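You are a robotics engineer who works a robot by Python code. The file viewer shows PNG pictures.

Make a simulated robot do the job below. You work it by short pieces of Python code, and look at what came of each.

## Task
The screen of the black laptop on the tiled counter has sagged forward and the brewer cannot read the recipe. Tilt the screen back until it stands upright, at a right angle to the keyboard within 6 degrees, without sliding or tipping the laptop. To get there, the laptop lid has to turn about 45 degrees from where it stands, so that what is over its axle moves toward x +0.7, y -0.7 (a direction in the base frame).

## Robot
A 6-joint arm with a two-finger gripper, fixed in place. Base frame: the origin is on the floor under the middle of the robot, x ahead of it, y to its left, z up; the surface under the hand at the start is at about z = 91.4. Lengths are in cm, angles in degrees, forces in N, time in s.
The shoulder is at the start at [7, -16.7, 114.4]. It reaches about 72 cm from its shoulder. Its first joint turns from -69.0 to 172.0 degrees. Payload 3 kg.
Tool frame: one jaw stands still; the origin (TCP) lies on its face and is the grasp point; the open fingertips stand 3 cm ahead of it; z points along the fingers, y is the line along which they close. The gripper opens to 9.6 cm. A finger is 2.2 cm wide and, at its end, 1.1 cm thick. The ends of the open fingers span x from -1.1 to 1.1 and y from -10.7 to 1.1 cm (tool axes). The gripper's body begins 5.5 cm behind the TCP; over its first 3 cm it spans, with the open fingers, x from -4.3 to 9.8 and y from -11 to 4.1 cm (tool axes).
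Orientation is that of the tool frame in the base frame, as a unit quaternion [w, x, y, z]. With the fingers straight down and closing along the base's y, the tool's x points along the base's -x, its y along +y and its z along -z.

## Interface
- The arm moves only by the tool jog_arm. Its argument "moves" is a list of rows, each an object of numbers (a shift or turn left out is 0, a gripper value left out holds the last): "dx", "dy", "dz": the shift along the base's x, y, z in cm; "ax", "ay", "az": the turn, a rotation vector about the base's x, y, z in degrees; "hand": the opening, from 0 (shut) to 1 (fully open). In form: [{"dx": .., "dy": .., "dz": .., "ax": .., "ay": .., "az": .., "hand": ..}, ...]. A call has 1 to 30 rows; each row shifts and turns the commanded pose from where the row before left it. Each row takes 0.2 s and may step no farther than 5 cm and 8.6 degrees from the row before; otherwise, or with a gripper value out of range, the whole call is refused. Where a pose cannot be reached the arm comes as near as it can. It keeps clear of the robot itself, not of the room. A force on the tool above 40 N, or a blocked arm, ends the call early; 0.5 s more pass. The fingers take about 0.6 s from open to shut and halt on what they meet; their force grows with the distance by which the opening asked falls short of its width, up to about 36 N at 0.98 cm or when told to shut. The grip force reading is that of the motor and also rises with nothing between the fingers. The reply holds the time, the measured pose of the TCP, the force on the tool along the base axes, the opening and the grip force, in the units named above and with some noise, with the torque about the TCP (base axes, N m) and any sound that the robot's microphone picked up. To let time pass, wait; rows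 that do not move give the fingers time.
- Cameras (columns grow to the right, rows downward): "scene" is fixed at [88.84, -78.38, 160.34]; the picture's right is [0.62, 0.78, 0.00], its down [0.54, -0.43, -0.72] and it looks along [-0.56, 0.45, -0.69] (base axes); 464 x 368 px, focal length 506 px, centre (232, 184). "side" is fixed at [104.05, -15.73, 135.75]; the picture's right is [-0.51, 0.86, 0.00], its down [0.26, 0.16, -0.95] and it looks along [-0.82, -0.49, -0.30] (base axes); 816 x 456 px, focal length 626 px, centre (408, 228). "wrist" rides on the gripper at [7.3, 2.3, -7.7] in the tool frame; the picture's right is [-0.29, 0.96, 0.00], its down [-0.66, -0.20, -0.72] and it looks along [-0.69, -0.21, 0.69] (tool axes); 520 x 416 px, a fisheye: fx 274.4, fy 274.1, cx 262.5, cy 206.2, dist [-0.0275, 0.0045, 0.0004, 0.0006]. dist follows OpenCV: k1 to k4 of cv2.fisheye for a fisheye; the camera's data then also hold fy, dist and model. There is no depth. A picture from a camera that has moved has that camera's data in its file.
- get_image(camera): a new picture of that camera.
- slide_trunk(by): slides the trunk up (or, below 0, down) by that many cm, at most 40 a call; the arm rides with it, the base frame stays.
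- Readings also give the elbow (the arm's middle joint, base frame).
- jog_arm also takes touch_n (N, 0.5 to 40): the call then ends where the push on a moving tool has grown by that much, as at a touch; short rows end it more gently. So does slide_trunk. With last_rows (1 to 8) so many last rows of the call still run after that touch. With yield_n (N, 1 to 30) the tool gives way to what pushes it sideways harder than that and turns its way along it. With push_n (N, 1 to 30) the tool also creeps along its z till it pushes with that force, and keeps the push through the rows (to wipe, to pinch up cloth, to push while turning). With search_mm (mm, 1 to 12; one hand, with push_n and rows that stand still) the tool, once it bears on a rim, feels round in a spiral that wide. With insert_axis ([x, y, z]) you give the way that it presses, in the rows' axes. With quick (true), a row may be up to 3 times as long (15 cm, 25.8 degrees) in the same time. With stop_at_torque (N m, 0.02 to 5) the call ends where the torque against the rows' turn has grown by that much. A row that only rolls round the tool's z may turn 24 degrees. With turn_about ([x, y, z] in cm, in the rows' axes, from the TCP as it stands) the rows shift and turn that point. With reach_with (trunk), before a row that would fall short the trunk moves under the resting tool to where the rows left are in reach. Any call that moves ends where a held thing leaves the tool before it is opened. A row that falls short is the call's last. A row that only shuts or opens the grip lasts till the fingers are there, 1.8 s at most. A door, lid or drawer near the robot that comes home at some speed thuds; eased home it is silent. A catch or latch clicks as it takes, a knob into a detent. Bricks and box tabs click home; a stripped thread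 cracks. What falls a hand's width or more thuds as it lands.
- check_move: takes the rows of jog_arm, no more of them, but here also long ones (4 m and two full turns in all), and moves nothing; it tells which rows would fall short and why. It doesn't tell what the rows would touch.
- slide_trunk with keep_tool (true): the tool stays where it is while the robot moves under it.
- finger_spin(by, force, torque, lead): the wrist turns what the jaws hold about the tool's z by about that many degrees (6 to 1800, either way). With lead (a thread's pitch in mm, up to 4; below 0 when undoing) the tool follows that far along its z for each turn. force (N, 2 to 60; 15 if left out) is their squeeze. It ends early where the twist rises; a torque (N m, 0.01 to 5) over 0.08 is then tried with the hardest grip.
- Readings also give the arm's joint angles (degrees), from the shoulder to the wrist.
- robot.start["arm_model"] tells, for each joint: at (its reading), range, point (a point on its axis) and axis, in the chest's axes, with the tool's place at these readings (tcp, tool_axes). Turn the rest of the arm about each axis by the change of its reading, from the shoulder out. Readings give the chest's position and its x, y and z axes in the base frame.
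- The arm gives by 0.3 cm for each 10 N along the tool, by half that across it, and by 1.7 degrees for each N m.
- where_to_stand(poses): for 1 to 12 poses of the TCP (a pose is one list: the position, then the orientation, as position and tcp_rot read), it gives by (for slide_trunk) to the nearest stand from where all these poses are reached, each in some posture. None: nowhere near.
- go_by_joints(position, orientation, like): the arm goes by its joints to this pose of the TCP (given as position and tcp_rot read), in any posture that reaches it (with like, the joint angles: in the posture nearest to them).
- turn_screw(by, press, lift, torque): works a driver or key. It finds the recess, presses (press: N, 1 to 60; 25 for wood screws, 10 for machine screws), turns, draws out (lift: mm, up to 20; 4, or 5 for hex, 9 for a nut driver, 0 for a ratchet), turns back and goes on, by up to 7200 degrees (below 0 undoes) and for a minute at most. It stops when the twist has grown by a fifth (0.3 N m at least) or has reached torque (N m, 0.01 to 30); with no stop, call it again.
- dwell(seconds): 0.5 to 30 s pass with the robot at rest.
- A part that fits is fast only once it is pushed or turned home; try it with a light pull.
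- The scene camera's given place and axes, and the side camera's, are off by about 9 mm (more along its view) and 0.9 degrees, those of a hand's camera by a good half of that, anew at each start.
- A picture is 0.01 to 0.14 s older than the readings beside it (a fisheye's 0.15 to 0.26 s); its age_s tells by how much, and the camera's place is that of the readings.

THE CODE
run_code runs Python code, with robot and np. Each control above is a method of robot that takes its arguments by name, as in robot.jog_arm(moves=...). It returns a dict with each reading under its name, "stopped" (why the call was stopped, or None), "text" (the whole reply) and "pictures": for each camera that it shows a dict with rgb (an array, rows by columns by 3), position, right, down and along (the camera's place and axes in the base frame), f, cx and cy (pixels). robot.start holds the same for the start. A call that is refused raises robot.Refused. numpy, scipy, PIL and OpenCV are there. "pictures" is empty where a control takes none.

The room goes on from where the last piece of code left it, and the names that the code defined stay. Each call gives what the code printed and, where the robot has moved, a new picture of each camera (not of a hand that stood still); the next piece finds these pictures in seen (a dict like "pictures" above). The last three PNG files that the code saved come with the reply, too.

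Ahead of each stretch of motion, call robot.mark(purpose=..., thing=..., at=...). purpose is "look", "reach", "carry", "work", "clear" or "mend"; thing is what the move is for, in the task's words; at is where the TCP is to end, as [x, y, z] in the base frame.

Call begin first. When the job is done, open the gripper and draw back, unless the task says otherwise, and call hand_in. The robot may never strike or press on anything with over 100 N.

Request:
begin()

```text
The code runs in /workdir/runs/start0.
time_s: 0.0
position: [36.97, -42.74, 121.75]
tcp_rot: [0.0, -0.001, 1.0, 0.001]
ft_force: [0.3, -0.4, -0.1]
wrist_torque: [-0.01, -0.01, -0.01]
grip_width: 9.61
grip_force: 0.1
joint angles: [-7.6, 146.7, 0.0, 73.4, 146.7, -96.3, -9.1]
elbow: [12.46, -31.35, 135.82]
trunk travel left (down, up): [-72.2, 21.8]
chest position: [0.05, -0.33, 114.37]
chest axes: [[1.0, 0.0, -0.0004], [0.0, 1.0, 0.0025], [0.0004, -0.0025, 1.0]]
at 0 s; pictures: scene, wrist, side
```

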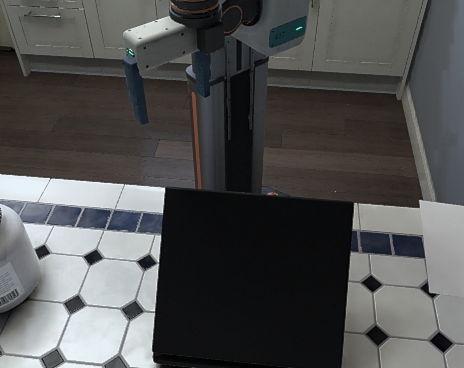

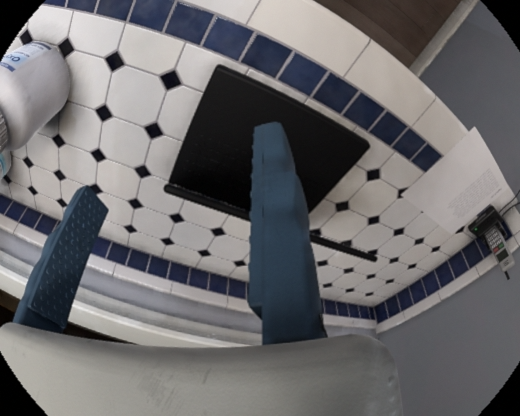

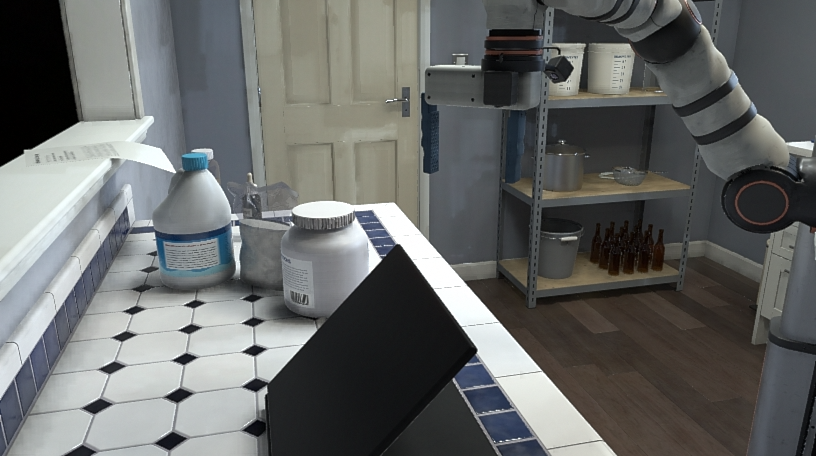

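```python
from PIL import Image
import cv2
print(robot.start.keys())
P=robot.start['pictures']
for k,v in P.items():
    print(k,{a:b for a,b in v.items() if a!='rgb'})
def up(img,name,s=3,box=None,gamma=0.55):
    a=img
    if box: a=a[box[1]:box[3],box[0]:box[2]]
    a=((a/255.)**gamma*255).astype(np.uint8)
    Image.fromarray(a).resize((a.shape[1]*s,a.shape[0]*s),Image.BICUBIC).save(name)
up(P['scene']['rgb'],'scene.png',3)
up(P['side']['rgb'],'side.png',4,(240,220,540,456))
up(P['wrist']['rgb'],'wrist.png',4,(140,40,400,280))
print(robot.start['arm_model'])
```

```text
dict_keys(['stopped', 'text', 'time_s', 'position', 'tcp_rot', 'ft_force', 'wrist_torque', 'grip_width', 'grip_force', 'joint angles', 'elbow', 'trunk travel left (down, up)', 'chest position', 'chest axes', 'pictures', 'arm_model'])
scene {'position': array([ 88.84, -78.38, 160.34]), 'right': array([0.6237, 0.7817, 0.    ]), 'down': array([ 0.5416, -0.4322, -0.7211]), 'along': array([-0.5636,  0.4497, -0.6929]), 'f': 505.5, 'cx': 232.0, 'cy': 184.0, 'age_s': 0.032}
wrist {'position': array([ 29.6 , -40.55, 129.64]), 'right': array([0.2936, 0.9559, 0.002 ]), 'down': array([ 0.6604, -0.2042,  0.7226]), 'along': array([ 0.6912, -0.2108, -0.6913]), 'f': 274.4, 'cx': 262.5, 'cy': 206.2, 'fy': 274.1, 'dist': array([-0.0275,  0.0045,  0.0004,  0.0006]), 'model': 'fisheye', 'age_s': 0.196}
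side {'position': array([104.05, -15.73, 135.75]), 'right': array([-0.5138,  0.8579,  0.    ]), 'down': array([ 0.2599,  0.1557, -0.953 ]), 'along': array([-0.8176, -0.4897, -0.303 ]), 'f': 626.4, 'cx': 408.0, 'cy': 228.0, 'age_s': 0.031}
{'at': [-7.62, 146.68, 0.0, 73.39, 146.71, -96.29, -9.09], 'range': [[-66.0, 170.0], [-23.0, 147.0], [0.0, 0.0], [2.0, 144.0], [-164.0, 164.0], [-115.0, 115.0], [-172.0, 172.0]], 'point': [[6.96, -9.98, 0.03], [6.96, -16.41, 0.04], [7.83, -20.72, 6.58], [12.59, -30.77, 21.46], [20.31, -33.53, 24.68], [36.86, -41.94, 26.66], [36.86, -41.96, 21.16]], 'axis': [[0.0, -1.0, 0.0025], [-0.9912, 0.0003, 0.1322], [0.0, 0.0, 0.0], [0.0726, 0.8369, 0.5424], [0.9814, -0.1567, 0.1104], [-0.1581, -0.9874, 0.0037], [0.0003, -0.0038, -1.0]], 'slides': [False, False, False, False, False, False, False], 'tcp': [36.87, -42.01, 7.66], 'tool_axes': [[-1.0, 0.0001, -0.0003], [0.0001, 1.0, -0.0038], [0.0003, -0.0038, -1.0]]}
at 0 s; pictures: scene.png, side.png, wrist.png
```

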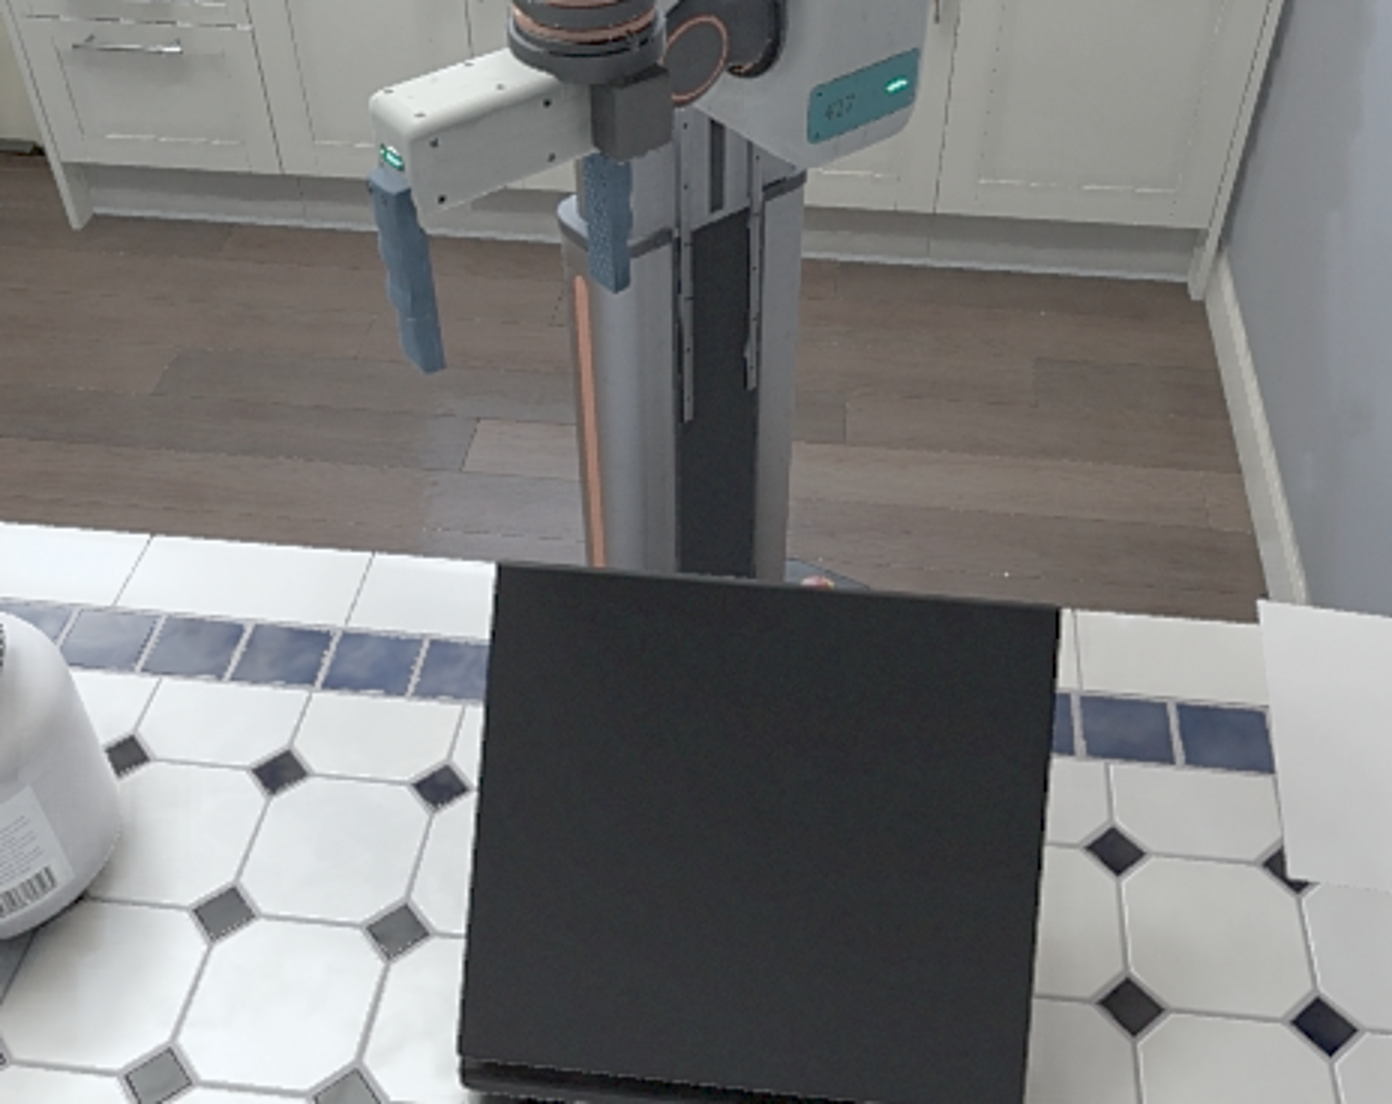

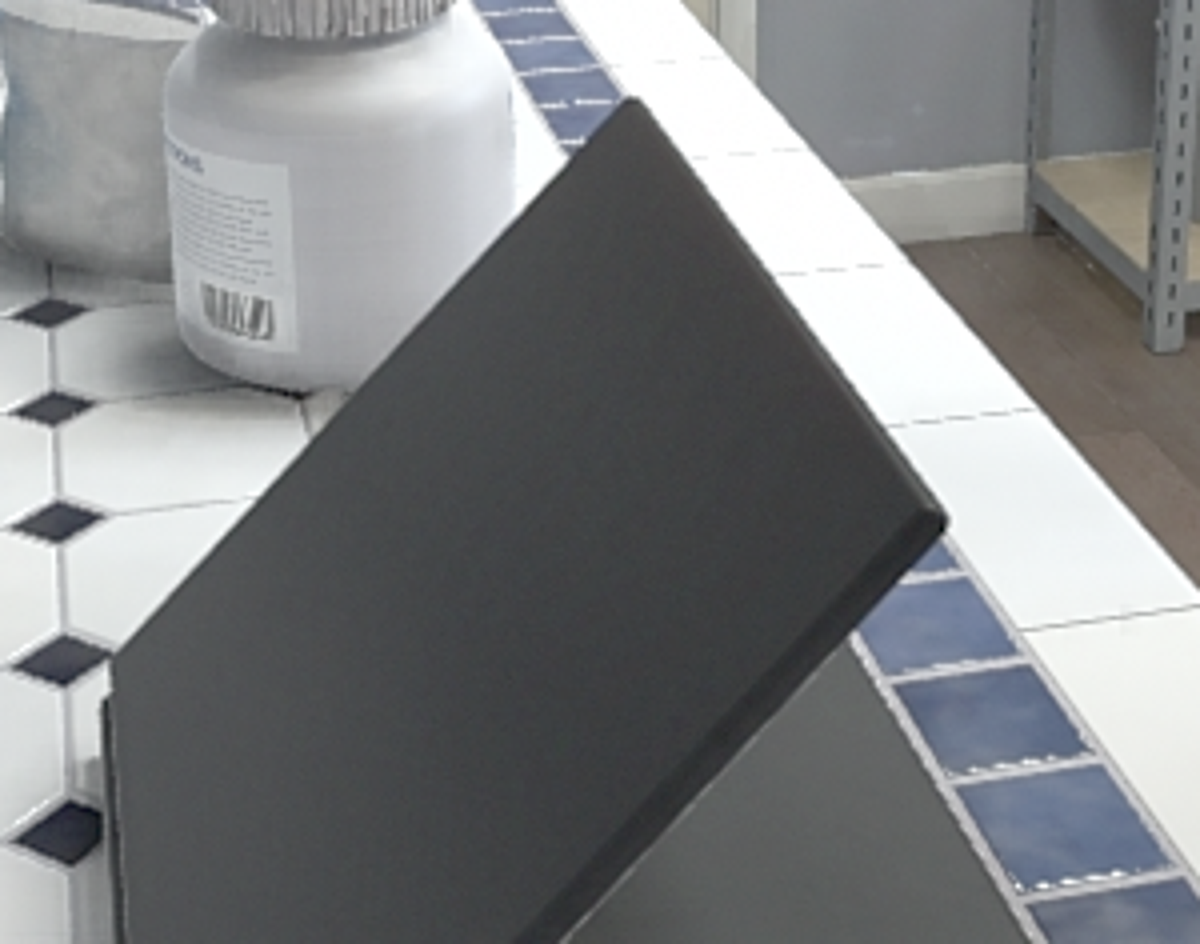

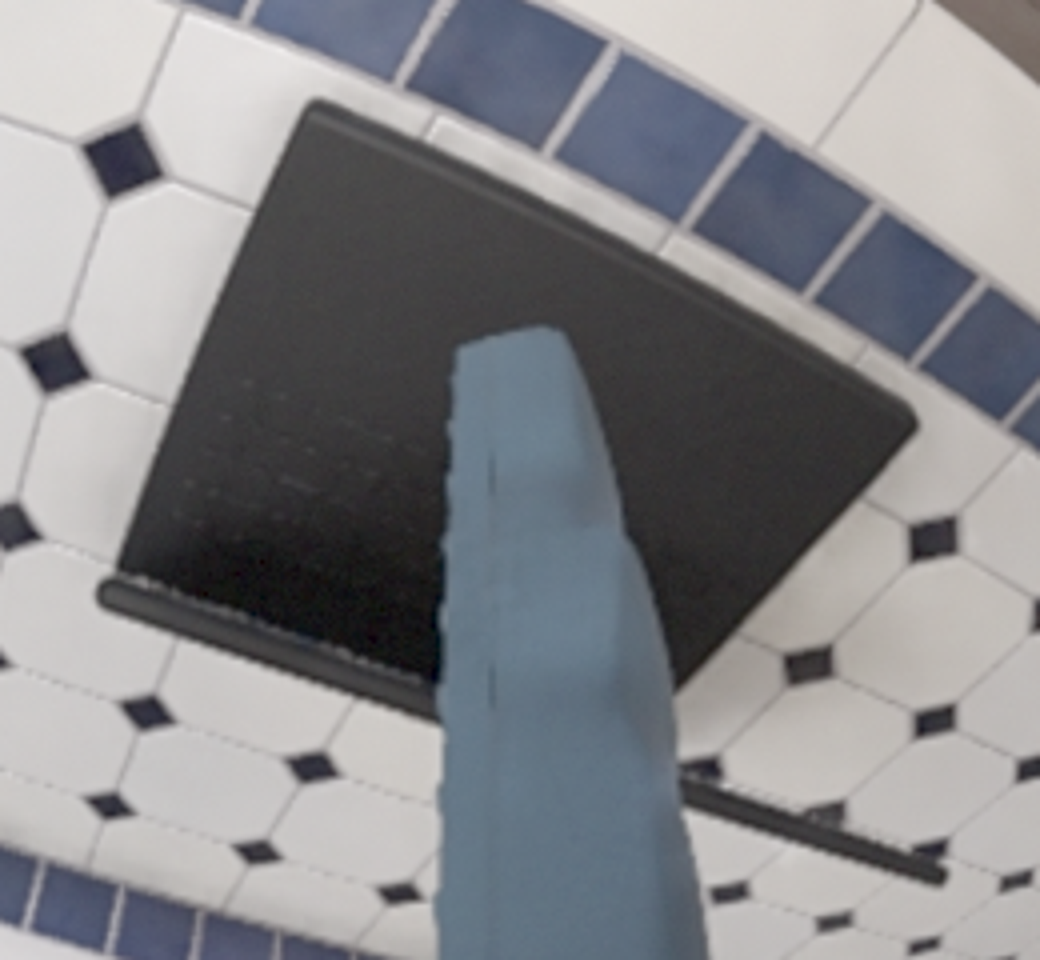

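```python
def ray(c,u,v):
    if c.get('model')=='fisheye':
        K=np.array([[c['f'],0,c['cx']],[0,c['fy'],c['cy']],[0,0,1.]])
        p=cv2.fisheye.undistortPoints(np.array([[[u,v]]],float),K,np.array(c['dist'],float))[0,0]
        x,y=p
    else:
        x=(u-c['cx'])/c['f'];y=(v-c['cy'])/c['f']
    d=c['along']+x*c['right']+y*c['down']
    return np.array(c['position'],float),d/np.linalg.norm(d)
def proj(c,p):
    q=np.array(p,float)-c['position']
    X=np.array([q@c['right'],q@c['down'],q@c['along']])
    if c.get('model')=='fisheye':
        r=np.hypot(X[0],X[1]);th=np.arctan2(r,X[2]);k=c['dist']
        td=th*(1+k[0]*th**2+k[1]*th**4+k[2]*th**6+k[3]*th**8)
        return np.array([c['cx']+c['f']*td*X[0]/r,c['cy']+c['fy']*td*X[1]/r])
    return np.array([c['cx']+c['f']*X[0]/X[2],c['cy']+c['f']*X[1]/X[2]])
def tri(rs):
    A=np.zeros((3,3));b=np.zeros(3)
    for o,d in rs:
        M=np.eye(3)-np.outer(d,d);A+=M;b+=M@o
    p=np.linalg.solve(A,b)
    return p,[round(float(np.linalg.norm(np.cross(p-o,d))),2) for o,d in rs]
def onz(r,z):
    o,d=r;return o+d*(z-o[2])/d[2]
sc,si,wr=P['scene'],P['side'],P['wrist']
np.set_printoptions(precision=2,suppress=True)
A=tri([ray(sc,165.7,187.5),ray(si,398,245),ray(wr,164.5,188)]);print(A)
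B=tri([ray(sc,353.3,202.5),ray(si,475,350),ray(wr,376,259)]);print(B)
print(B[0]-A[0],np.linalg.norm(B[0]-A[0]))
C=tri([ray(sc,152.7,351),ray(si,268,385.5)]);print('lid lower left',C)
for z in (91.4,92.5,93.5):
    print(z,onz(ray(wr,217.5,65),z),onz(ray(wr,369.5,145),z),onz(ray(wr,169.5,182.5),z),onz(ray(wr,309.5,213),z),onz(ray(sc,154,362),z))
```

```text
(array([ 43.04, -54.03, 110.83]), [0.24, 0.33, 0.47])
(array([ 61.83, -34.88, 110.87]), [0.64, 0.35, 0.62])
[18.79 19.15  0.04] 26.83007398928021
lid lower left (array([ 54.61, -65.32,  93.89]), [0.2, 0.2])
91.4 [ 38.42 -49.81  91.4 ] [ 58.59 -29.89  91.4 ] [ 56.22 -67.38  91.4 ] [ 72.71 -43.41  91.4 ] [ 54.68 -65.5   91.4 ]
92.5 [ 38.17 -49.55  92.5 ] [ 57.76 -30.2   92.5 ] [ 55.46 -66.61  92.5 ] [ 71.47 -43.33  92.5 ] [ 55.23 -65.71  92.5 ]
93.5 [ 37.94 -49.3   93.5 ] [ 57.   -30.48  93.5 ] [ 54.76 -65.91  93.5 ] [ 70.35 -43.26  93.5 ] [ 55.72 -65.89  93.5 ]
at 0 s; pictures: none, as the robot has not moved
```

```python
def avg(cam,n=6):
    ims=[robot.get_image(camera=cam)['pictures'][cam] for _ in range(n)]
    c=dict(ims[-1]);c['rgb']=np.mean([i['rgb'].astype(float) for i in ims],0);return c
sc0,si0,wr0=avg('scene'),avg('side'),avg('wrist')
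def refine(c,u,v,r=7):
    g=c['rgb'].mean(2)
    for _ in range(3):
        x0,y0=int(round(u)),int(round(v))
        w=g[max(0,y0-r):y0+r+1,max(0,x0-int(r*1.4)):x0+int(r*1.4)+1]
        th=(np.percentile(w,85)*0.35+w.min()*0.65)
        m=np.clip(th-w,0,None)>0
        yy,xx=np.nonzero(m)
        u=xx.mean()+max(0,x0-int(r*1.4));v=yy.mean()+max(0,y0-r)
    return u+0.5,v+0.5
pts={'scene':[(42,251),(93,257),(147,262),(74,304),(132,310),(53,358),(371,283),(376,335),(441,341)],
'side':[(252,298),(253,322),(254,350),(256,385),(191,302),(188,328),(184,358),(178,395),(172,440),(133,309),(124,336),(111,368),(97,406),(143,288),(149,269)],
'wrist':[(170,79),(153,130),(143,171),(113,60),(104,113),(98,155),(133,203),(177,218),(218,231),(167,241),(204,253),(239,263),(373,174),(342,206),(373,220),(322,263),(348,270),(64,149),(65,45),(130,228)]}
cams={'scene':sc0,'side':si0,'wrist':wr0}
a=np.array([0.7,0.714,0]);n=np.array([0.714,-0.7,0])
obs=[]
for k in pts:
    for u,v in pts[k]:
        uu,vv=refine(cams[k],u,v,{'scene':11,'side':10,'wrist':7 if v>190 else 10}[k])
        p=onz(ray(cams[k],uu,vv),91.4)
        obs.append((k,uu,vv,p))
        print(k,round(uu,1),round(vv,1),p,round(p@a,2),round(p@n,2))
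up(sc0['rgb'],'scene.png',8,(110,20,240,140),0.7)
up(si0['rgb'],'side.png',6,(400,40,590,200),0.7)
up(wr0['rgb'],'wrist.png',2,None,0.45)
```

```text
scene 42.3 251.9 [ 25.56 -69.81  91.4 ] -31.95 67.12
scene 93.3 257.5 [ 32.16 -63.49  91.4 ] -22.82 67.4
scene 158.8 262.6 [ 40.06 -55.32  91.4 ] -11.45 67.33
scene 74.6 304.4 [ 38.71 -70.15  91.4 ] -22.99 76.74
scene 132.6 310.4 [ 45.36 -63.54  91.4 ] -13.62 76.87
scene 52.7 359.7 [ 45.24 -76.76  91.4 ] -23.14 86.04
scene 371.8 283.8 [ 65.39 -30.46  91.4 ] 24.02 68.02
scene 377.0 335.8 [ 72.   -37.14  91.4 ] 23.89 77.41
scene 441.4 342.4 [ 78.67 -30.5   91.4 ] 33.29 77.52
side 252.2 291.1 [ 30.29 -92.13  91.4 ] -44.58 86.12
side 253.7 322.1 [ 39.24 -83.09  91.4 ] -31.86 86.18
side 254.5 350.7 [ 46.01 -76.36  91.4 ] -22.32 86.3
side 262.5 386.8 [ 52.56 -68.62  91.4 ] -12.21 85.56
side 192.1 298.8 [ 38.06 -98.63  91.4 ] -43.78 96.22
side 190.3 329.1 [ 46.09 -89.78  91.4 ] -31.84 95.75
side 185.1 359.0 [ 52.81 -83.04  91.4 ] -22.33 95.84
side 178.9 395.6 [ 59.53 -76.28  91.4 ] -12.79 95.9
side 171.1 441.1 [ 66.23 -69.55  91.4 ] -3.3 95.97
side 134.3 310.4 [  46.18 -103.13   91.4 ] -41.31 105.16
side 124.3 336.6 [ 52.91 -96.37  91.4 ] -31.77 105.24
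side 112.3 367.9 [ 59.6  -89.67  91.4 ] -22.3 105.32
side 97.4 406.5 [ 66.32 -82.94  91.4 ] -12.8 105.41
side 143.7 287.9 [  39.25 -109.88   91.4 ] -50.97 104.94
side 151.7 269.1 [  32.44 -116.47   91.4 ] -60.46 104.69
wrist 170.8 80.2 [ 38.   -57.25  91.4 ] -14.28 67.21
wrist 153.8 130.8 [ 44.96 -64.24  91.4 ] -14.39 77.07
wrist 142.7 171.7 [ 51.97 -71.25  91.4 ] -14.49 86.98
wrist 114.7 61.6 [ 31.1  -64.21  91.4 ] -24.08 67.15
wrist 103.9 113.1 [ 38.02 -71.2   91.4 ] -24.22 76.99
wrist 98.3 155.4 [ 45.  -78.2  91.4] -24.33 86.87
wrist 135.4 203.8 [ 58.98 -78.27  91.4 ] -14.59 96.9
wrist 176.8 218.3 [ 65.95 -71.32  91.4 ] -4.75 97.01
wrist 218.0 231.9 [ 72.93 -64.32  91.4 ] 5.12 97.1
wrist 167.5 241.6 [ 72.99 -78.33  91.4 ] -4.83 106.94
wrist 204.5 253.2 [ 79.98 -71.32  91.4 ] 5.06 107.03
wrist 240.0 263.5 [ 87.02 -64.32  91.4 ] 15.0 107.16
wrist 373.1 174.8 [ 65.78 -29.45  91.4 ] 25.02 67.59
wrist 342.2 206.4 [ 72.79 -36.37  91.4 ] 24.98 77.43
wrist 374.0 220.2 [ 79.79 -29.27  91.4 ] 34.95 77.46
wrist 312.5 264.6 [ 93.62 -46.03  91.4 ] 32.66 99.07
wrist 348.5 270.6 [100.93 -36.37  91.4 ] 44.69 97.52
wrist 58.6 140.6 [ 38.03 -85.14  91.4 ] -34.17 86.75
wrist 65.8 48.2 [ 24.18 -71.25  91.4 ] -33.95 67.14
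wrist 130.6 229.1 [ 66.04 -85.3   91.4 ] -14.68 106.87
at 0 s; pictures: scene.png, side.png, wrist.png
```

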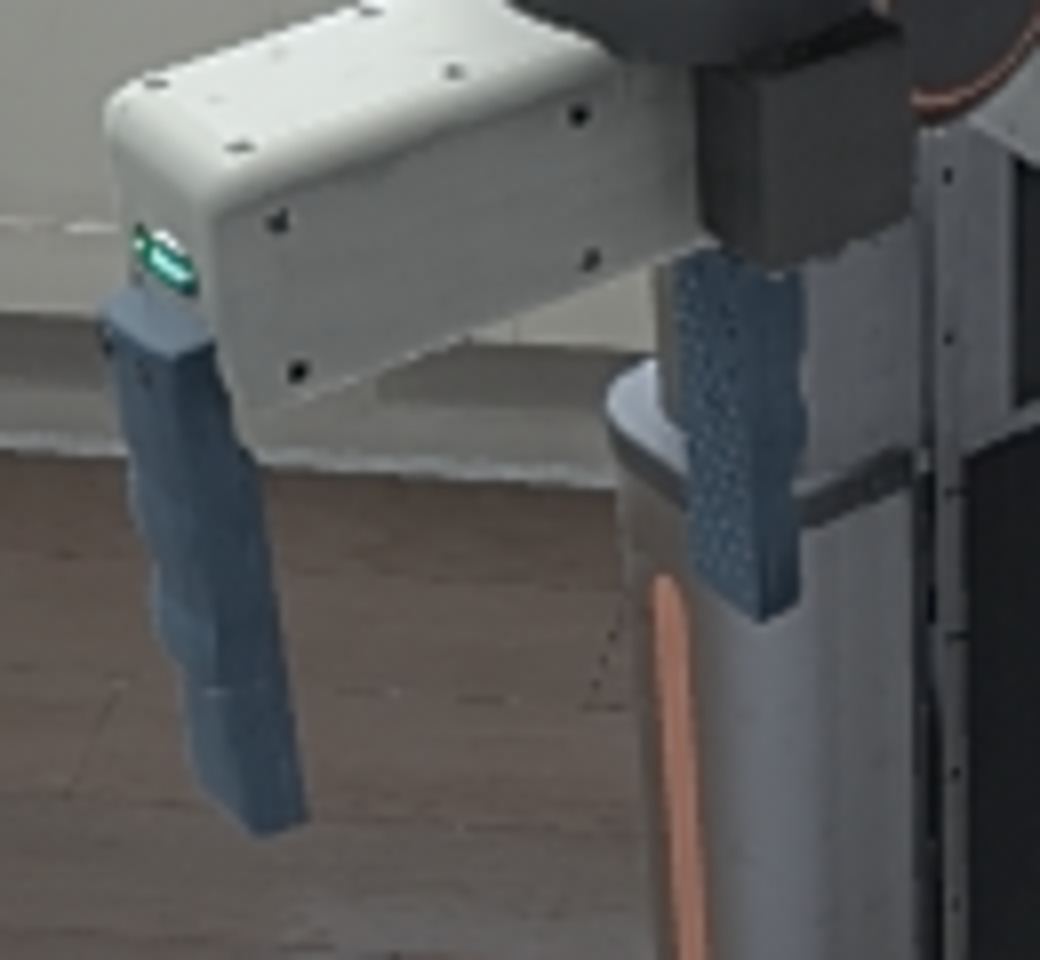

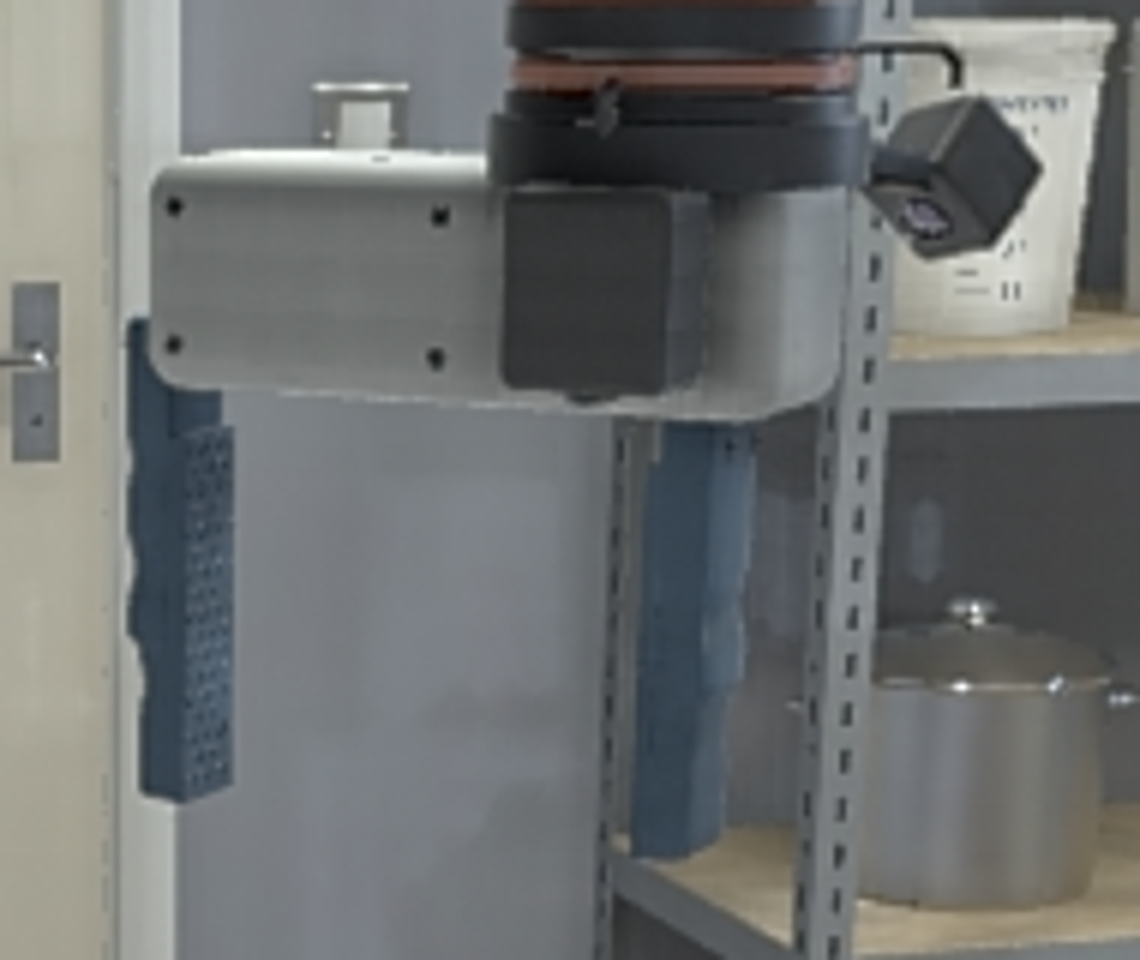

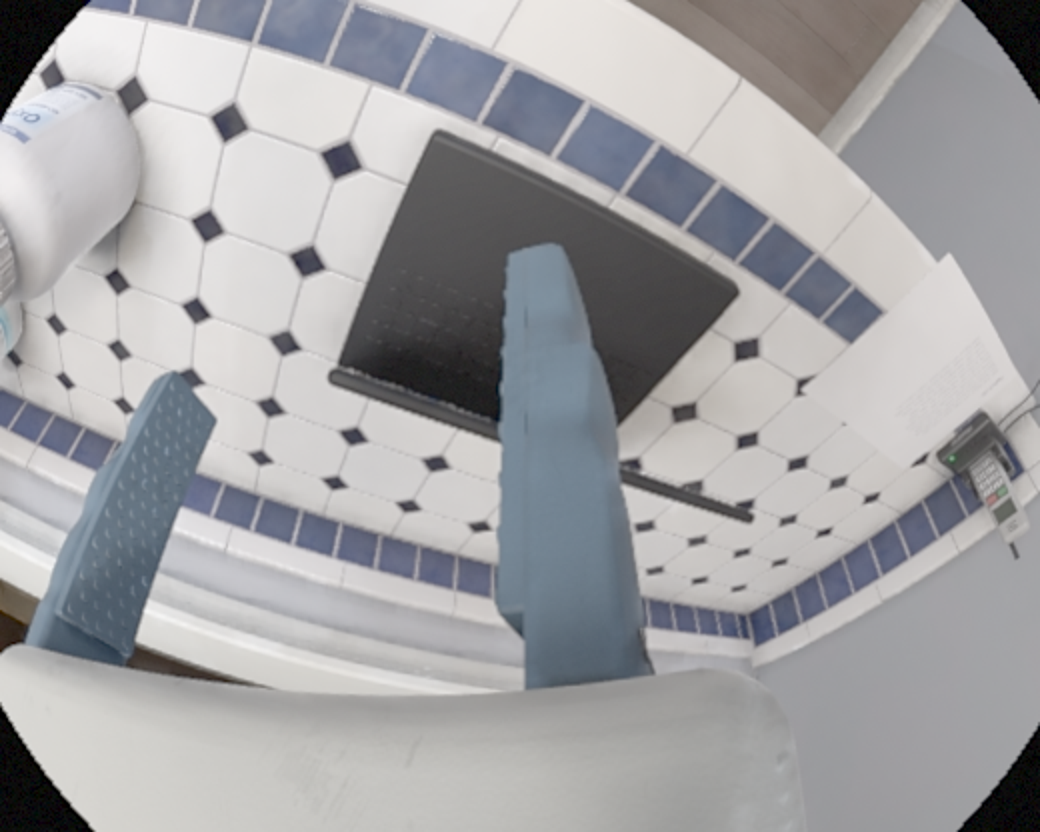

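```python
from scipy.optimize import least_squares
from scipy.spatial.transform import Rotation as Rot
bad={2,9,12,13,14,18,39,41,30}
G=[]
for i,(k,u,v,p) in enumerate(obs):
    if i in bad: continue
    G.append((k,u,v,round((p@a+13.6)/9.6),round((p@n-77)/9.6)))
zt=118.75
F=[('scene',110+762/8,20+622/8,(38.07,-42.74,zt)),('scene',110+798/8,20+607/8,(38.07,-41.64,zt)),('scene',110+262/8,20+838/8,(38.07,-53.45,zt)),('scene',110+308/8,20+820/8,(38.07,-52.35,zt)),
('side',400+183/6,40+802/6,(38.07,-52.35,zt)),('side',400+141/6,40+793/6,(38.07,-53.45,zt)),('side',400+233/6,40+785/6,(35.87,-52.35,zt)),('side',400+632/6,40+853/6,(38.07,-42.74,zt)),('side',400+680/6,40+860/6,(38.07,-41.64,zt)),('side',400+722/6,40+840/6,(35.87,-41.64,zt)),
('wrist',140+457/4,40+348/4,(35.87,-42.74,zt)),('wrist',140+555/4,40+325/4,(35.87,-41.64,zt)),('wrist',89,186,(35.87,-52.35,zt)),('wrist',108,211,(38.07,-52.35,zt))]
for k,u,v,p in F: print(k,np.array([u,v]),proj(cams[k],p))
def adj(c,x):
    R=Rot.from_rotvec(np.radians(x[3:6]));d=dict(c)
    d['position']=c['position']+x[:3]
    for q in('right','down','along'): d[q]=R.apply(c[q])
    return d
names=['scene','side','wrist']
def res(x):
    cs={k:adj(cams[k],x[6*i:6*i+6]) for i,k in enumerate(names)}
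    gx,gy,gz,th,pt=x[18:23]
    ga=np.array([np.cos(th),np.sin(th),0]);gn=np.array([np.sin(th),-np.cos(th),0])
    r=[]
    for k,u,v,i,j in G: r+=list((proj(cs[k],np.array([gx,gy,gz])+pt*(i*ga+j*gn))-[u,v])/0.5)
    for k,u,v,p in F: r+=list((proj(cs[k],p)-[u,v])/(3 if k=='wrist' else 1))
    for i,s in enumerate((1,1,.55)): r+=list(x[6*i:6*i+3]/(.7*s))+list(x[6*i+3:6*i+6]/(.6*s))
    r.append((gz-91.4)/0.4)
    return np.array(r)
x0=np.r_[np.zeros(18),45.3,-63.6,91.4,np.pi/4,9.6]
S=least_squares(res,x0,loss='soft_l1')
print(S.x[:18].reshape(3,6),S.x[18:],np.degrees(S.x[21]));print(res(S.x))
cs={k:adj(cams[k],S.x[6*i:6*i+6]) for i,k in enumerate(names)}
sc,si,wr=cs['scene'],cs['side'],cs['wrist']
A=tri([ray(sc,165.7,187.5),ray(si,398,245),ray(wr,164.5,188)]);print(A)
B=tri([ray(sc,353.3,202.5),ray(si,475,350),ray(wr,376,259)]);print(B)
print(B[0]-A[0],np.linalg.norm(B[0]-A[0]))
C=tri([ray(sc,152.7,351),ray(si,268,385.5)]);print('lid lower left',C)
for z in (91.4,92.5,93.5):
    print(z,onz(ray(wr,217.5,65),z),onz(ray(wr,369.5,145),z),onz(ray(wr,169.5,182.5),z),onz(ray(wr,309.5,213),z),onz(ray(sc,154,362),z))
up(sc0['rgb'],'scene.png',12,(135,320,215,368),0.4)
up(si0['rgb'],'side.png',10,(245,365,315,456),0.45)
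up(si0['rgb'],'side2.png',7,(360,325,510,456),0.5)
```

```text
scene [205.25  97.75] [205.81  95.16]
scene [209.75  95.88] [211.87  92.51]
scene [142.75 124.75] [142.32 123.02]
scene [148.5 122.5] [149.25 119.98]
side [430.5  173.67] [428.2  173.93]
side [423.5  172.17] [420.44 172.92]
side [438.83 170.83] [436.72 170.62]
side [505.33 182.17] [500.92 183.37]
side [513.33 183.33] [509.85 184.53]
side [520.33 180.  ] [516.99 180.73]
wrist [254.25 127.  ] [256.54 135.02]
wrist [278.75 121.25] [279.6  129.12]
wrist [ 89 186] [104.31 184.17]
wrist [108 211] [124.32 208.3 ]
[[ 1.39 -0.08  1.1  -0.11  0.21  0.35]
 [-0.63 -0.53 -0.13 -0.24 -0.23  0.04]
 [ 1.09 -0.22 -1.16  0.2   0.2  -0.12]] [ 45.47 -63.7   91.2    0.78   9.56] 44.92893059206829
[-2.54  0.78  0.37 -0.45  0.41 -0.36  0.07 -0.3  -0.05  0.29  0.2   0.05
 -0.1  -0.13 -0.04  0.2   0.25 -0.02  0.45 -0.05  0.62 -0.09 -0.18 -0.09
 -1.01  0.46  0.84 -0.54  0.38 -0.28  0.08 -0.23 -0.41  0.43 -1.87  0.39
 -0.23  0.24  0.02  0.27  0.08  0.04 -0.36 -0.23 -0.04  0.14 -0.02  0.16
  0.41 -0.02  0.32  0.    0.32  0.01  0.23  0.01 -0.06 -0.23  0.05  0.15
 -0.13  0.18 -1.22  0.16  0.05 -0.34  0.2  -0.95  0.04 -0.14 -0.61  0.22
  0.85 -0.52 -0.43  0.52  0.61 -0.21  0.18 -0.22 -0.68  0.31  0.41 -0.78
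 -0.93  0.47  0.13  0.43  0.27 -0.13 -0.5   0.28  0.1  -0.12 -0.33 -0.33
  0.79  0.06  1.98 -0.11  1.58 -0.19  0.35  0.58 -0.9  -0.76 -0.18 -0.4
 -0.38  0.06  2.84 -0.57 -3.01  0.61  0.6  -0.35 -0.49]
(array([ 43.27, -53.86, 110.85]), [0.03, 0.03, 0.02])
(array([ 62.  , -35.01, 110.81]), [0.05, 0.04, 0.07])
[18.73 18.85 -0.04] 26.57301616346361
lid lower left (array([ 55.  , -65.47,  94.23]), [0.01, 0.01])
91.4 [ 39.09 -49.63  91.4 ] [ 58.65 -30.38  91.4 ] [ 56.2  -66.58  91.4 ] [ 72.19 -43.49  91.4 ] [ 55.13 -65.7   91.4 ]
92.5 [ 38.84 -49.36  92.5 ] [ 57.82 -30.69  92.5 ] [ 55.45 -65.82  92.5 ] [ 70.96 -43.41  92.5 ] [ 55.69 -65.9   92.5 ]
93.5 [ 38.61 -49.12  93.5 ] [ 57.07 -30.97  93.5 ] [ 54.76 -65.12  93.5 ] [ 69.84 -43.34  93.5 ] [ 56.19 -66.08  93.5 ]
at 0 s; pictures: scene.png, side.png, side2.png
```

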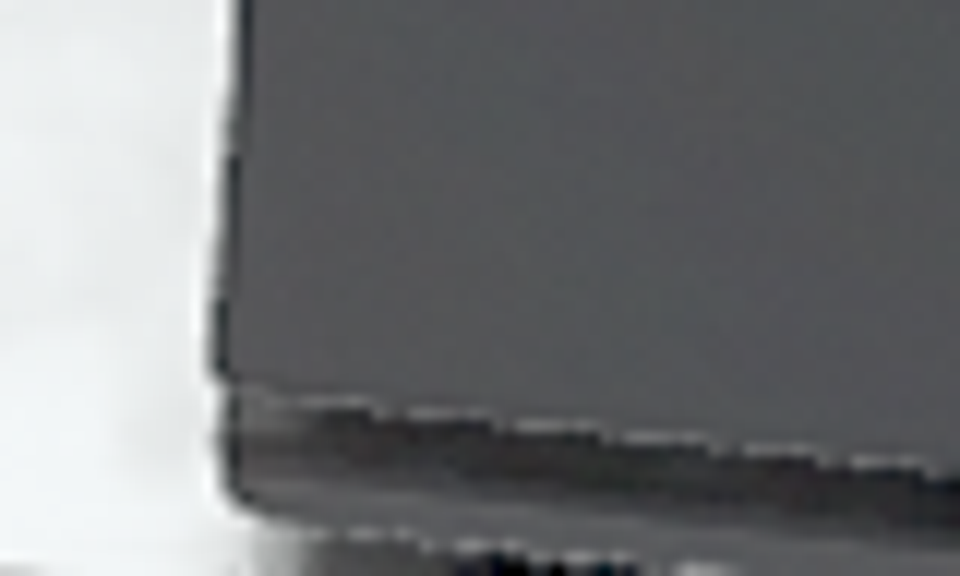

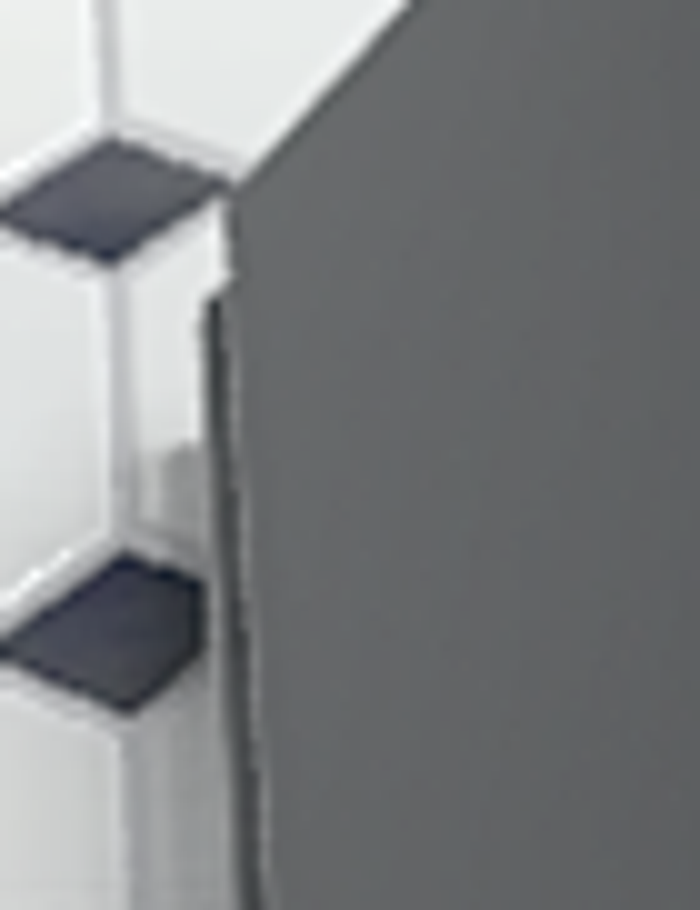

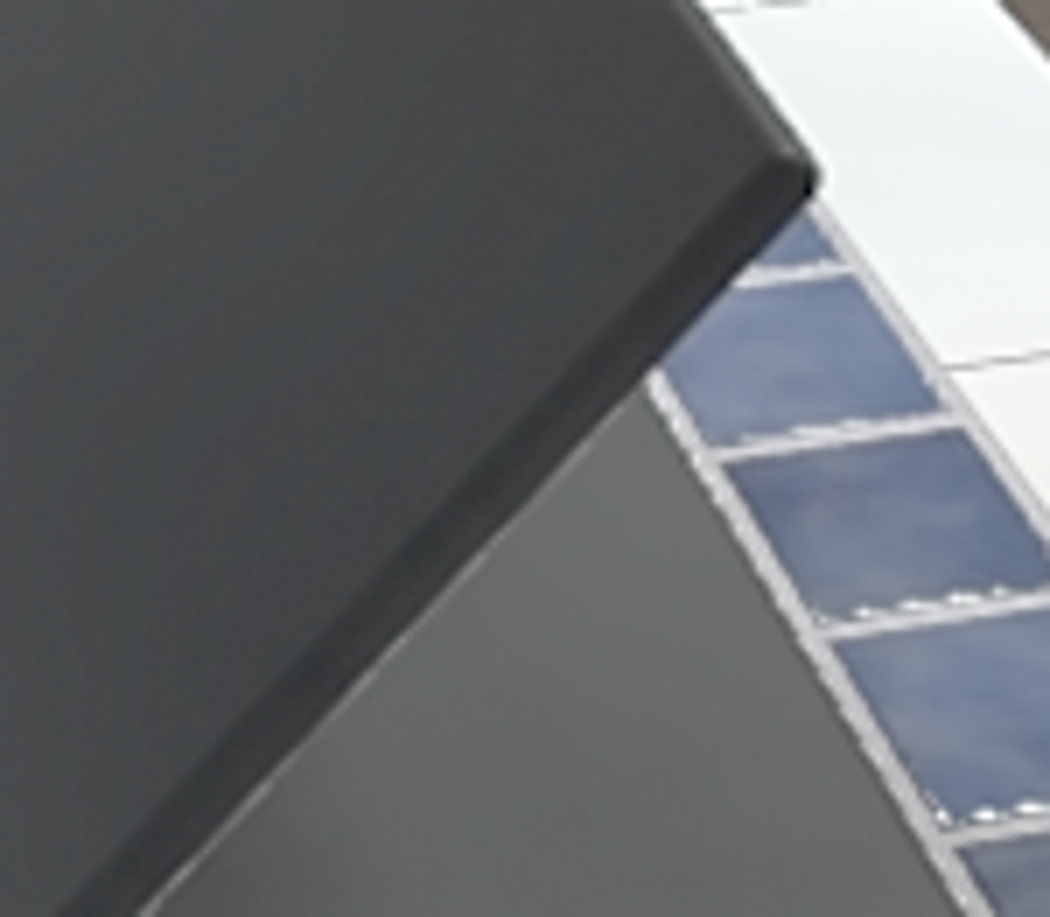

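```python
A0,B0,C0=A[0],B[0],C[0]
a=(B0-A0);a[2]=0;a/=np.linalg.norm(a);n=np.array([a[1],-a[0],0]);Z=np.array([0,0,1.])
M=(A0+B0)/2;M0=M*[1,1,0]
def W(nn,z,aa=0): return M0+nn*n+aa*a+z*Z
def L(p): return np.array([(p-M0)@n,p[2],(p-M0)@a])
Hn,Hz,Rr=16.2,93.8,22.1
def contact(phi):
    f=np.radians(phi);return W(Hn-Rr*np.cos(f)-.2*np.sin(f),Hz+Rr*np.sin(f)-.2*np.cos(f))
def Rt(th):
    t=np.radians(th);z=n*np.cos(t)-Z*np.sin(t);y=a;return Rot.from_matrix(np.c_[np.cross(y,z),y,z])
tip=np.array([-1.1,0,3.])
def q2R(q): return Rot.from_quat([q[1],q[2],q[3],q[0]])
am=robot.start['arm_model'];cp=np.array(robot.start['chest position']);ca=np.array(robot.start['chest axes']).T
def fk(q):
    R=Rot.identity();t=np.zeros(3);ps=[]
    for i in range(7):
        p=np.array(am['point'][i]);ax=np.array(am['axis'][i]);ps.append(cp+ca@(R.apply(p)+t))
        r=Rot.from_rotvec(ax*np.radians(q[i]-am['at'][i]))
        t=R.apply(p-r.apply(p))+t;R=R*r
    return cp+ca@(R.apply(am['tcp'])+t),Rot.from_matrix(ca@R.as_matrix()@np.array(am['tool_axes']).T),ps
def ik(p,R,q0):
    def f(q):
        pp,RR,_=fk(q);return np.r_[pp-p,(RR*R.inv()).as_rotvec()*20,(q-q0)*1e-4]
    s=least_squares(f,q0);return s.x,np.linalg.norm(s.fun[:6])
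def rows_from(poses,p,R,hands=None):
    out=[]
    for i,(pp,RR) in enumerate(poses):
        d=pp-p;r=np.degrees((RR*R.inv()).as_rotvec())
        row=dict(zip(('dx','dy','dz','ax','ay','az'),map(float,np.r_[d,r])))
        if hands is not None: row['hand']=float(hands[i])
        out.append(row);p,R=pp,RR
    return out
p0=np.array(robot.start['position']);R0=q2R(robot.start['tcp_rot'])
for th in (15,22,30):
    R1=Rt(th);pre=W(-2.2,108.8)-R1.apply(tip)
    rv=(R1*R0.inv()).as_rotvec();N=14
    poses=[(p0+(pre-p0)*s,Rot.from_rotvec(rv*s)*R0) for s in np.arange(1,N+1)/N]
    poses+=[(contact(f)-R1.apply(tip),R1) for f in (45,55,65,75,85,92)]
    print('theta',th,np.degrees(np.linalg.norm(rv)))
    q=np.array(am['at'])
    for i,(p,R) in enumerate(poses):
        q,e=ik(p,R,q)
        if i%2: print(q.round(0),round(e,2),'elbow',fk(q)[2][3],'tip',L(p+R.apply(tip)))
    print(robot.check_move(moves=rows_from(poses,p0,R0))['text'])
```

```text
theta 15 85.73145101476966
[  1. 142.  -0.  88. 137. -82.   4.] 0.0 elbow [  9.5  -33.05 134.97] tip [ -9.95 117.11  -7.54]
[  9. 133.  -0. 103. 120. -72.  23.] 0.0 elbow [  7.02 -35.83 132.6 ] tip [ -8.42 115.58  -6.11]
[ 15. 118.  -0. 116.  95. -73.  43.] 0.0 elbow [  6.38 -39.87 127.08] tip [ -6.96 114.13  -4.75]
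[ 19.  98.  -0. 125.  67. -84.  56.] 0.0 elbow [  8.48 -42.75 118.64] tip [ -5.59 112.76  -3.46]
[ 11.  89.  -0. 129.  44. -84.  67.] 0.0 elbow [  9.78 -42.99 114.56] tip [ -4.34 111.43  -2.25]
[ -7.  99.  -0. 129.  27. -76.  92.] 0.0 elbow [ 10.22 -42.66 118.16] tip [ -3.2  110.12  -1.1 ]
[-25. 115.  -0. 125.  14. -77. 122.] 0.0 elbow [ 14.12 -40.56 123.24] tip [ -2.2 108.8   0. ]
[-25. 122.  -0. 112.  21. -63. 122.] 0.0 elbow [ 15.42 -38.94 125.9 ] tip [  3.36 111.79  -0.  ]
[-32. 132.  -0.  91.  29. -45. 122.] 0.0 elbow [ 18.7  -36.21 127.81] tip [ 10.29 115.1   -0.  ]
[-47. 139.  -0.  66.  39. -29. 121.] 0.0 elbow [ 23.53 -33.81 125.88] tip [ 16.77 115.89  -0.  ]
every row is in reach
theta 22 80.01743198190424
[ -0. 142.  -0.  87. 138. -83.   4.] 0.0 elbow [  9.93 -32.8  135.11] tip [-10.   117.14  -7.56]
[  6. 136.  -0. 100. 124. -73.  20.] 0.0 elbow [  7.7  -35.02 133.4 ] tip [ -8.5  115.61  -6.14]
[ 12. 125.  -0. 113. 103. -69.  40.] 0.0 elbow [  6.7  -38.25 129.66] tip [ -7.06 114.17  -4.79]
[ 14. 111.  -0. 121.  78. -74.  57.] 0.0 elbow [  7.51 -41.3  124.04] tip [ -5.7  112.78  -3.5 ]
[  9. 102.  -0. 126.  57. -77.  71.] 0.0 elbow [  8.93 -42.43 120.12] tip [ -4.43 111.44  -2.28]
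[ -4. 105.  -0. 128.  39. -74.  91.] 0.0 elbow [ 10.26 -42.08 121.  ] tip [ -3.26 110.12  -1.12]
[-20. 116.  -0. 125.  25. -73. 117.] 0.0 elbow [ 13.47 -40.31 124.33] tip [ -2.2 108.8   0. ]
[-22. 125.  -0. 112.  33. -59. 116.] 0.0 elbow [ 15.07 -38.3  127.28] tip [  3.36 111.79  -0.  ]
[-30. 135.  -0.  90.  44. -41. 112.] 0.0 elbow [ 18.76 -35.28 129.02] tip [ 10.29 115.1   -0.  ]
[-47. 143.  -0.  64.  62. -26. 102.] 0.0 elbow [ 24.12 -32.6  126.7 ] tip [ 16.77 115.89  -0.  ]
every row is in reach
theta 30 73.71081352204381
[ -2. 143.   0.  85. 140. -84.   3.] 0.0 elbow [ 10.43 -32.53 135.24] tip [-10.04 117.17  -7.58]
[  3. 138.   0.  97. 129. -74.  18.] 0.0 elbow [  8.57 -34.18 134.12] tip [ -8.58 115.66  -6.18]
[  7. 131.   0. 108. 112. -67.  36.] 0.0 elbow [  7.5  -36.51 131.85] tip [ -7.17 114.22  -4.83]
[  9. 122.   0. 117.  91. -67.  55.] 0.0 elbow [  7.61 -39.09 128.39] tip [ -5.81 112.82  -3.54]
[  6. 114.   0. 123.  71. -69.  72.] 0.0 elbow [  8.7  -40.67 125.38] tip [ -4.52 111.46  -2.31]
[ -3. 114.   0. 125.  53. -68.  90.] 0.0 elbow [ 10.34 -40.76 124.79] tip [ -3.32 110.13  -1.14]
[-15. 120.   0. 124.  39. -67. 112.] 0.0 elbow [ 13.09 -39.48 126.31] tip [ -2.2 108.8   0. ]
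[-19. 129.   0. 109.  48. -53. 108.] 0.0 elbow [ 15.1  -37.01 129.21] tip [  3.36 111.79  -0.  ]
[-30. 140.   0.  87.  65. -37.  97.] 0.0 elbow [ 19.44 -33.62 130.4 ] tip [ 10.29 115.1   -0.  ]
[-50. 149.   0.  54. 102. -27.  69.] 0.0 elbow [ 26.07 -30.16 126.75] tip [ 16.77 115.89  -0.  ]
would fall short: row 20 (row 20: joint 2 at its end (1 is at the shoulder); short by 1.4 cm and 0.0 degrees; another posture of the arm reaches the last pose; with reach_with the robot looks for a place from which the rows are in reach)
at 0 s; pictures: scene, wrist, side
```

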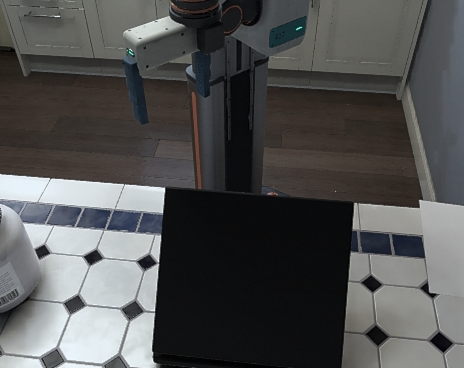

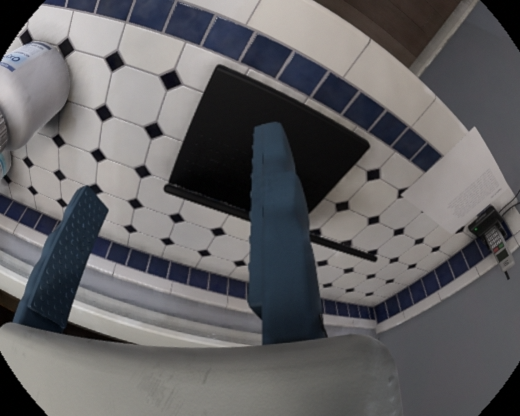

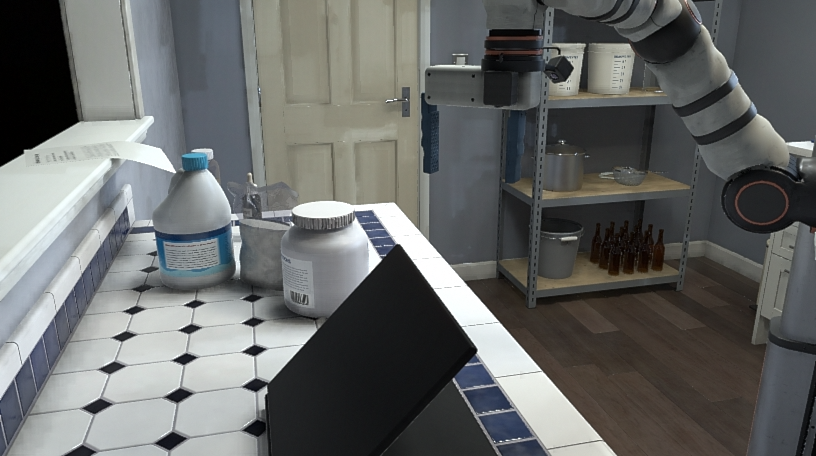

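```python
R1=Rt(22);pre=W(-1.8,108.9)-R1.apply(tip)
rv=(R1*R0.inv()).as_rotvec();N=16
ss=np.arange(1,N+1)/N;ss=3*ss**2-2*ss**3
poses=[(p0+(pre-p0)*s+4*s*(1-s)*(-0.8*n-0.8*Z),Rot.from_rotvec(rv*s)*R0) for s in ss]
hands=np.clip(1-np.arange(1,N+1)/7,0,1)
rows=rows_from(poses,p0,R0,hands)
ck=robot.check_move(moves=rows)['text'];print(ck)
assert 'every row' in ck
robot.mark(purpose='reach',thing='laptop screen',at=[float(x) for x in pre])
r=robot.jog_arm(moves=rows);print(r['text'])
cmd=pre.copy()
print(L(np.array(r['position'])+q2R(r['tcp_rot']).apply(tip)))
```

```text
every row is in reach
time_s: 4.2
position: [49.0, -40.63, 109.19]
tcp_rot: [0.515, 0.318, 0.768, -0.21]
ft_force: [-0.5, 0.5, -0.5]
wrist_torque: [0.03, -0.05, 0.0]
grip_width: 0.01
grip_force: 28.2
joint angles: [-19.3, 117.2, 0.0, 125.4, 26.3, -71.9, 117.4]
elbow: [13.58, -39.89, 124.81]
joints allow a turn about the tool's z of: [50.0, -290.0]
trunk travel left (down, up): [-72.2, 21.8]
chest position: [0.05, -0.31, 114.37]
chest axes: [[1.0, 0.0, -0.0003], [0.0, 1.0, 0.0024], [0.0003, -0.0024, 1.0]]
[ -2.07 109.06   0.14]
at 4 s; pictures: scene, wrist, side
```

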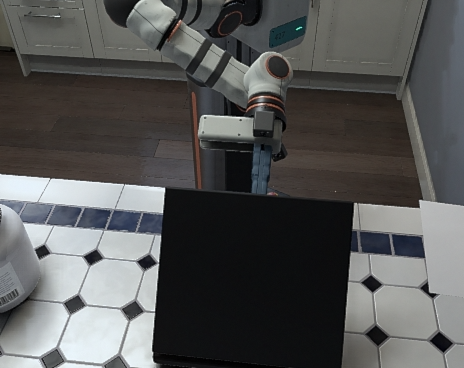

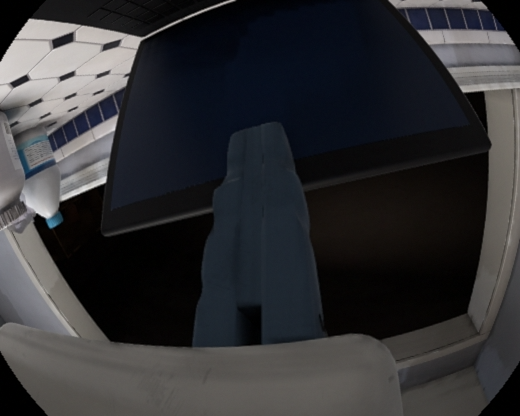

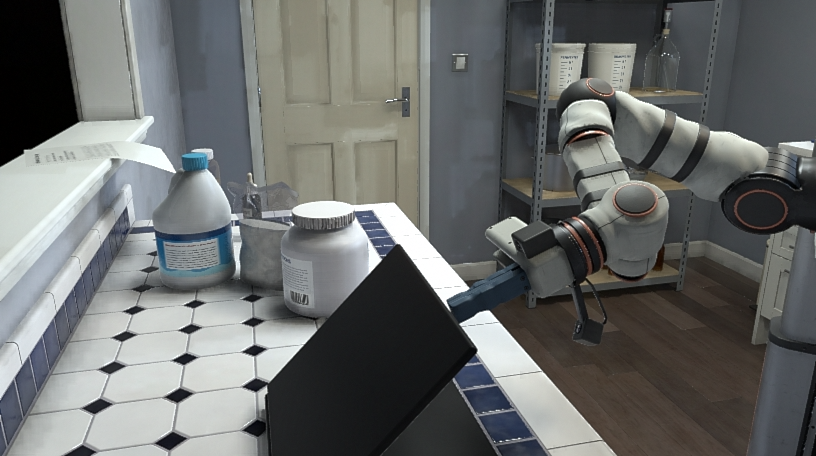

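```python
from PIL import ImageDraw
def overlay(c,img,pts3,name,box,s=8,gamma=.55):
    aa=((img[box[1]:box[3],box[0]:box[2]]/255.)**gamma*255).astype(np.uint8)
    im=Image.fromarray(aa).resize((aa.shape[1]*s,aa.shape[0]*s),Image.BICUBIC);d=ImageDraw.Draw(im)
    for p in pts3:
        u,v=(proj(c,p)-box[:2])*s;d.ellipse([u-3,v-3,u+3,v+3],outline='red')
    im.save(name)
def wadj(c):
    B0_=np.c_[wr0['right'],wr0['down'],wr0['along']];B1=np.c_[c['right'],c['down'],c['along']]
    T=B1@B0_.T;return adj(c,np.r_[T@S.x[12:15],T@S.x[15:18]])
p=np.array(r['position']);R=q2R(r['tcp_rot'])
tips=[p+R.apply([x,y,3]) for x in(-1.1,1.1) for y in(-1.1,1.1)]
overlay(si,seen['side']['rgb'],tips+[A0,B0,M,contact(45.2)],'side.png',(390,235,540,365),7)
w1=wadj(avg('wrist',4))
overlay(w1,w1['rgb'],tips+[A0,B0,M,contact(45.2),contact(45.2)+3*a,contact(45.2)-4*a,W(Hn,Hz,-13.3)],'wrist.png',(0,0,520,300),3,.45)
```

```text
at 4 s; pictures: side.png, wrist.png
```

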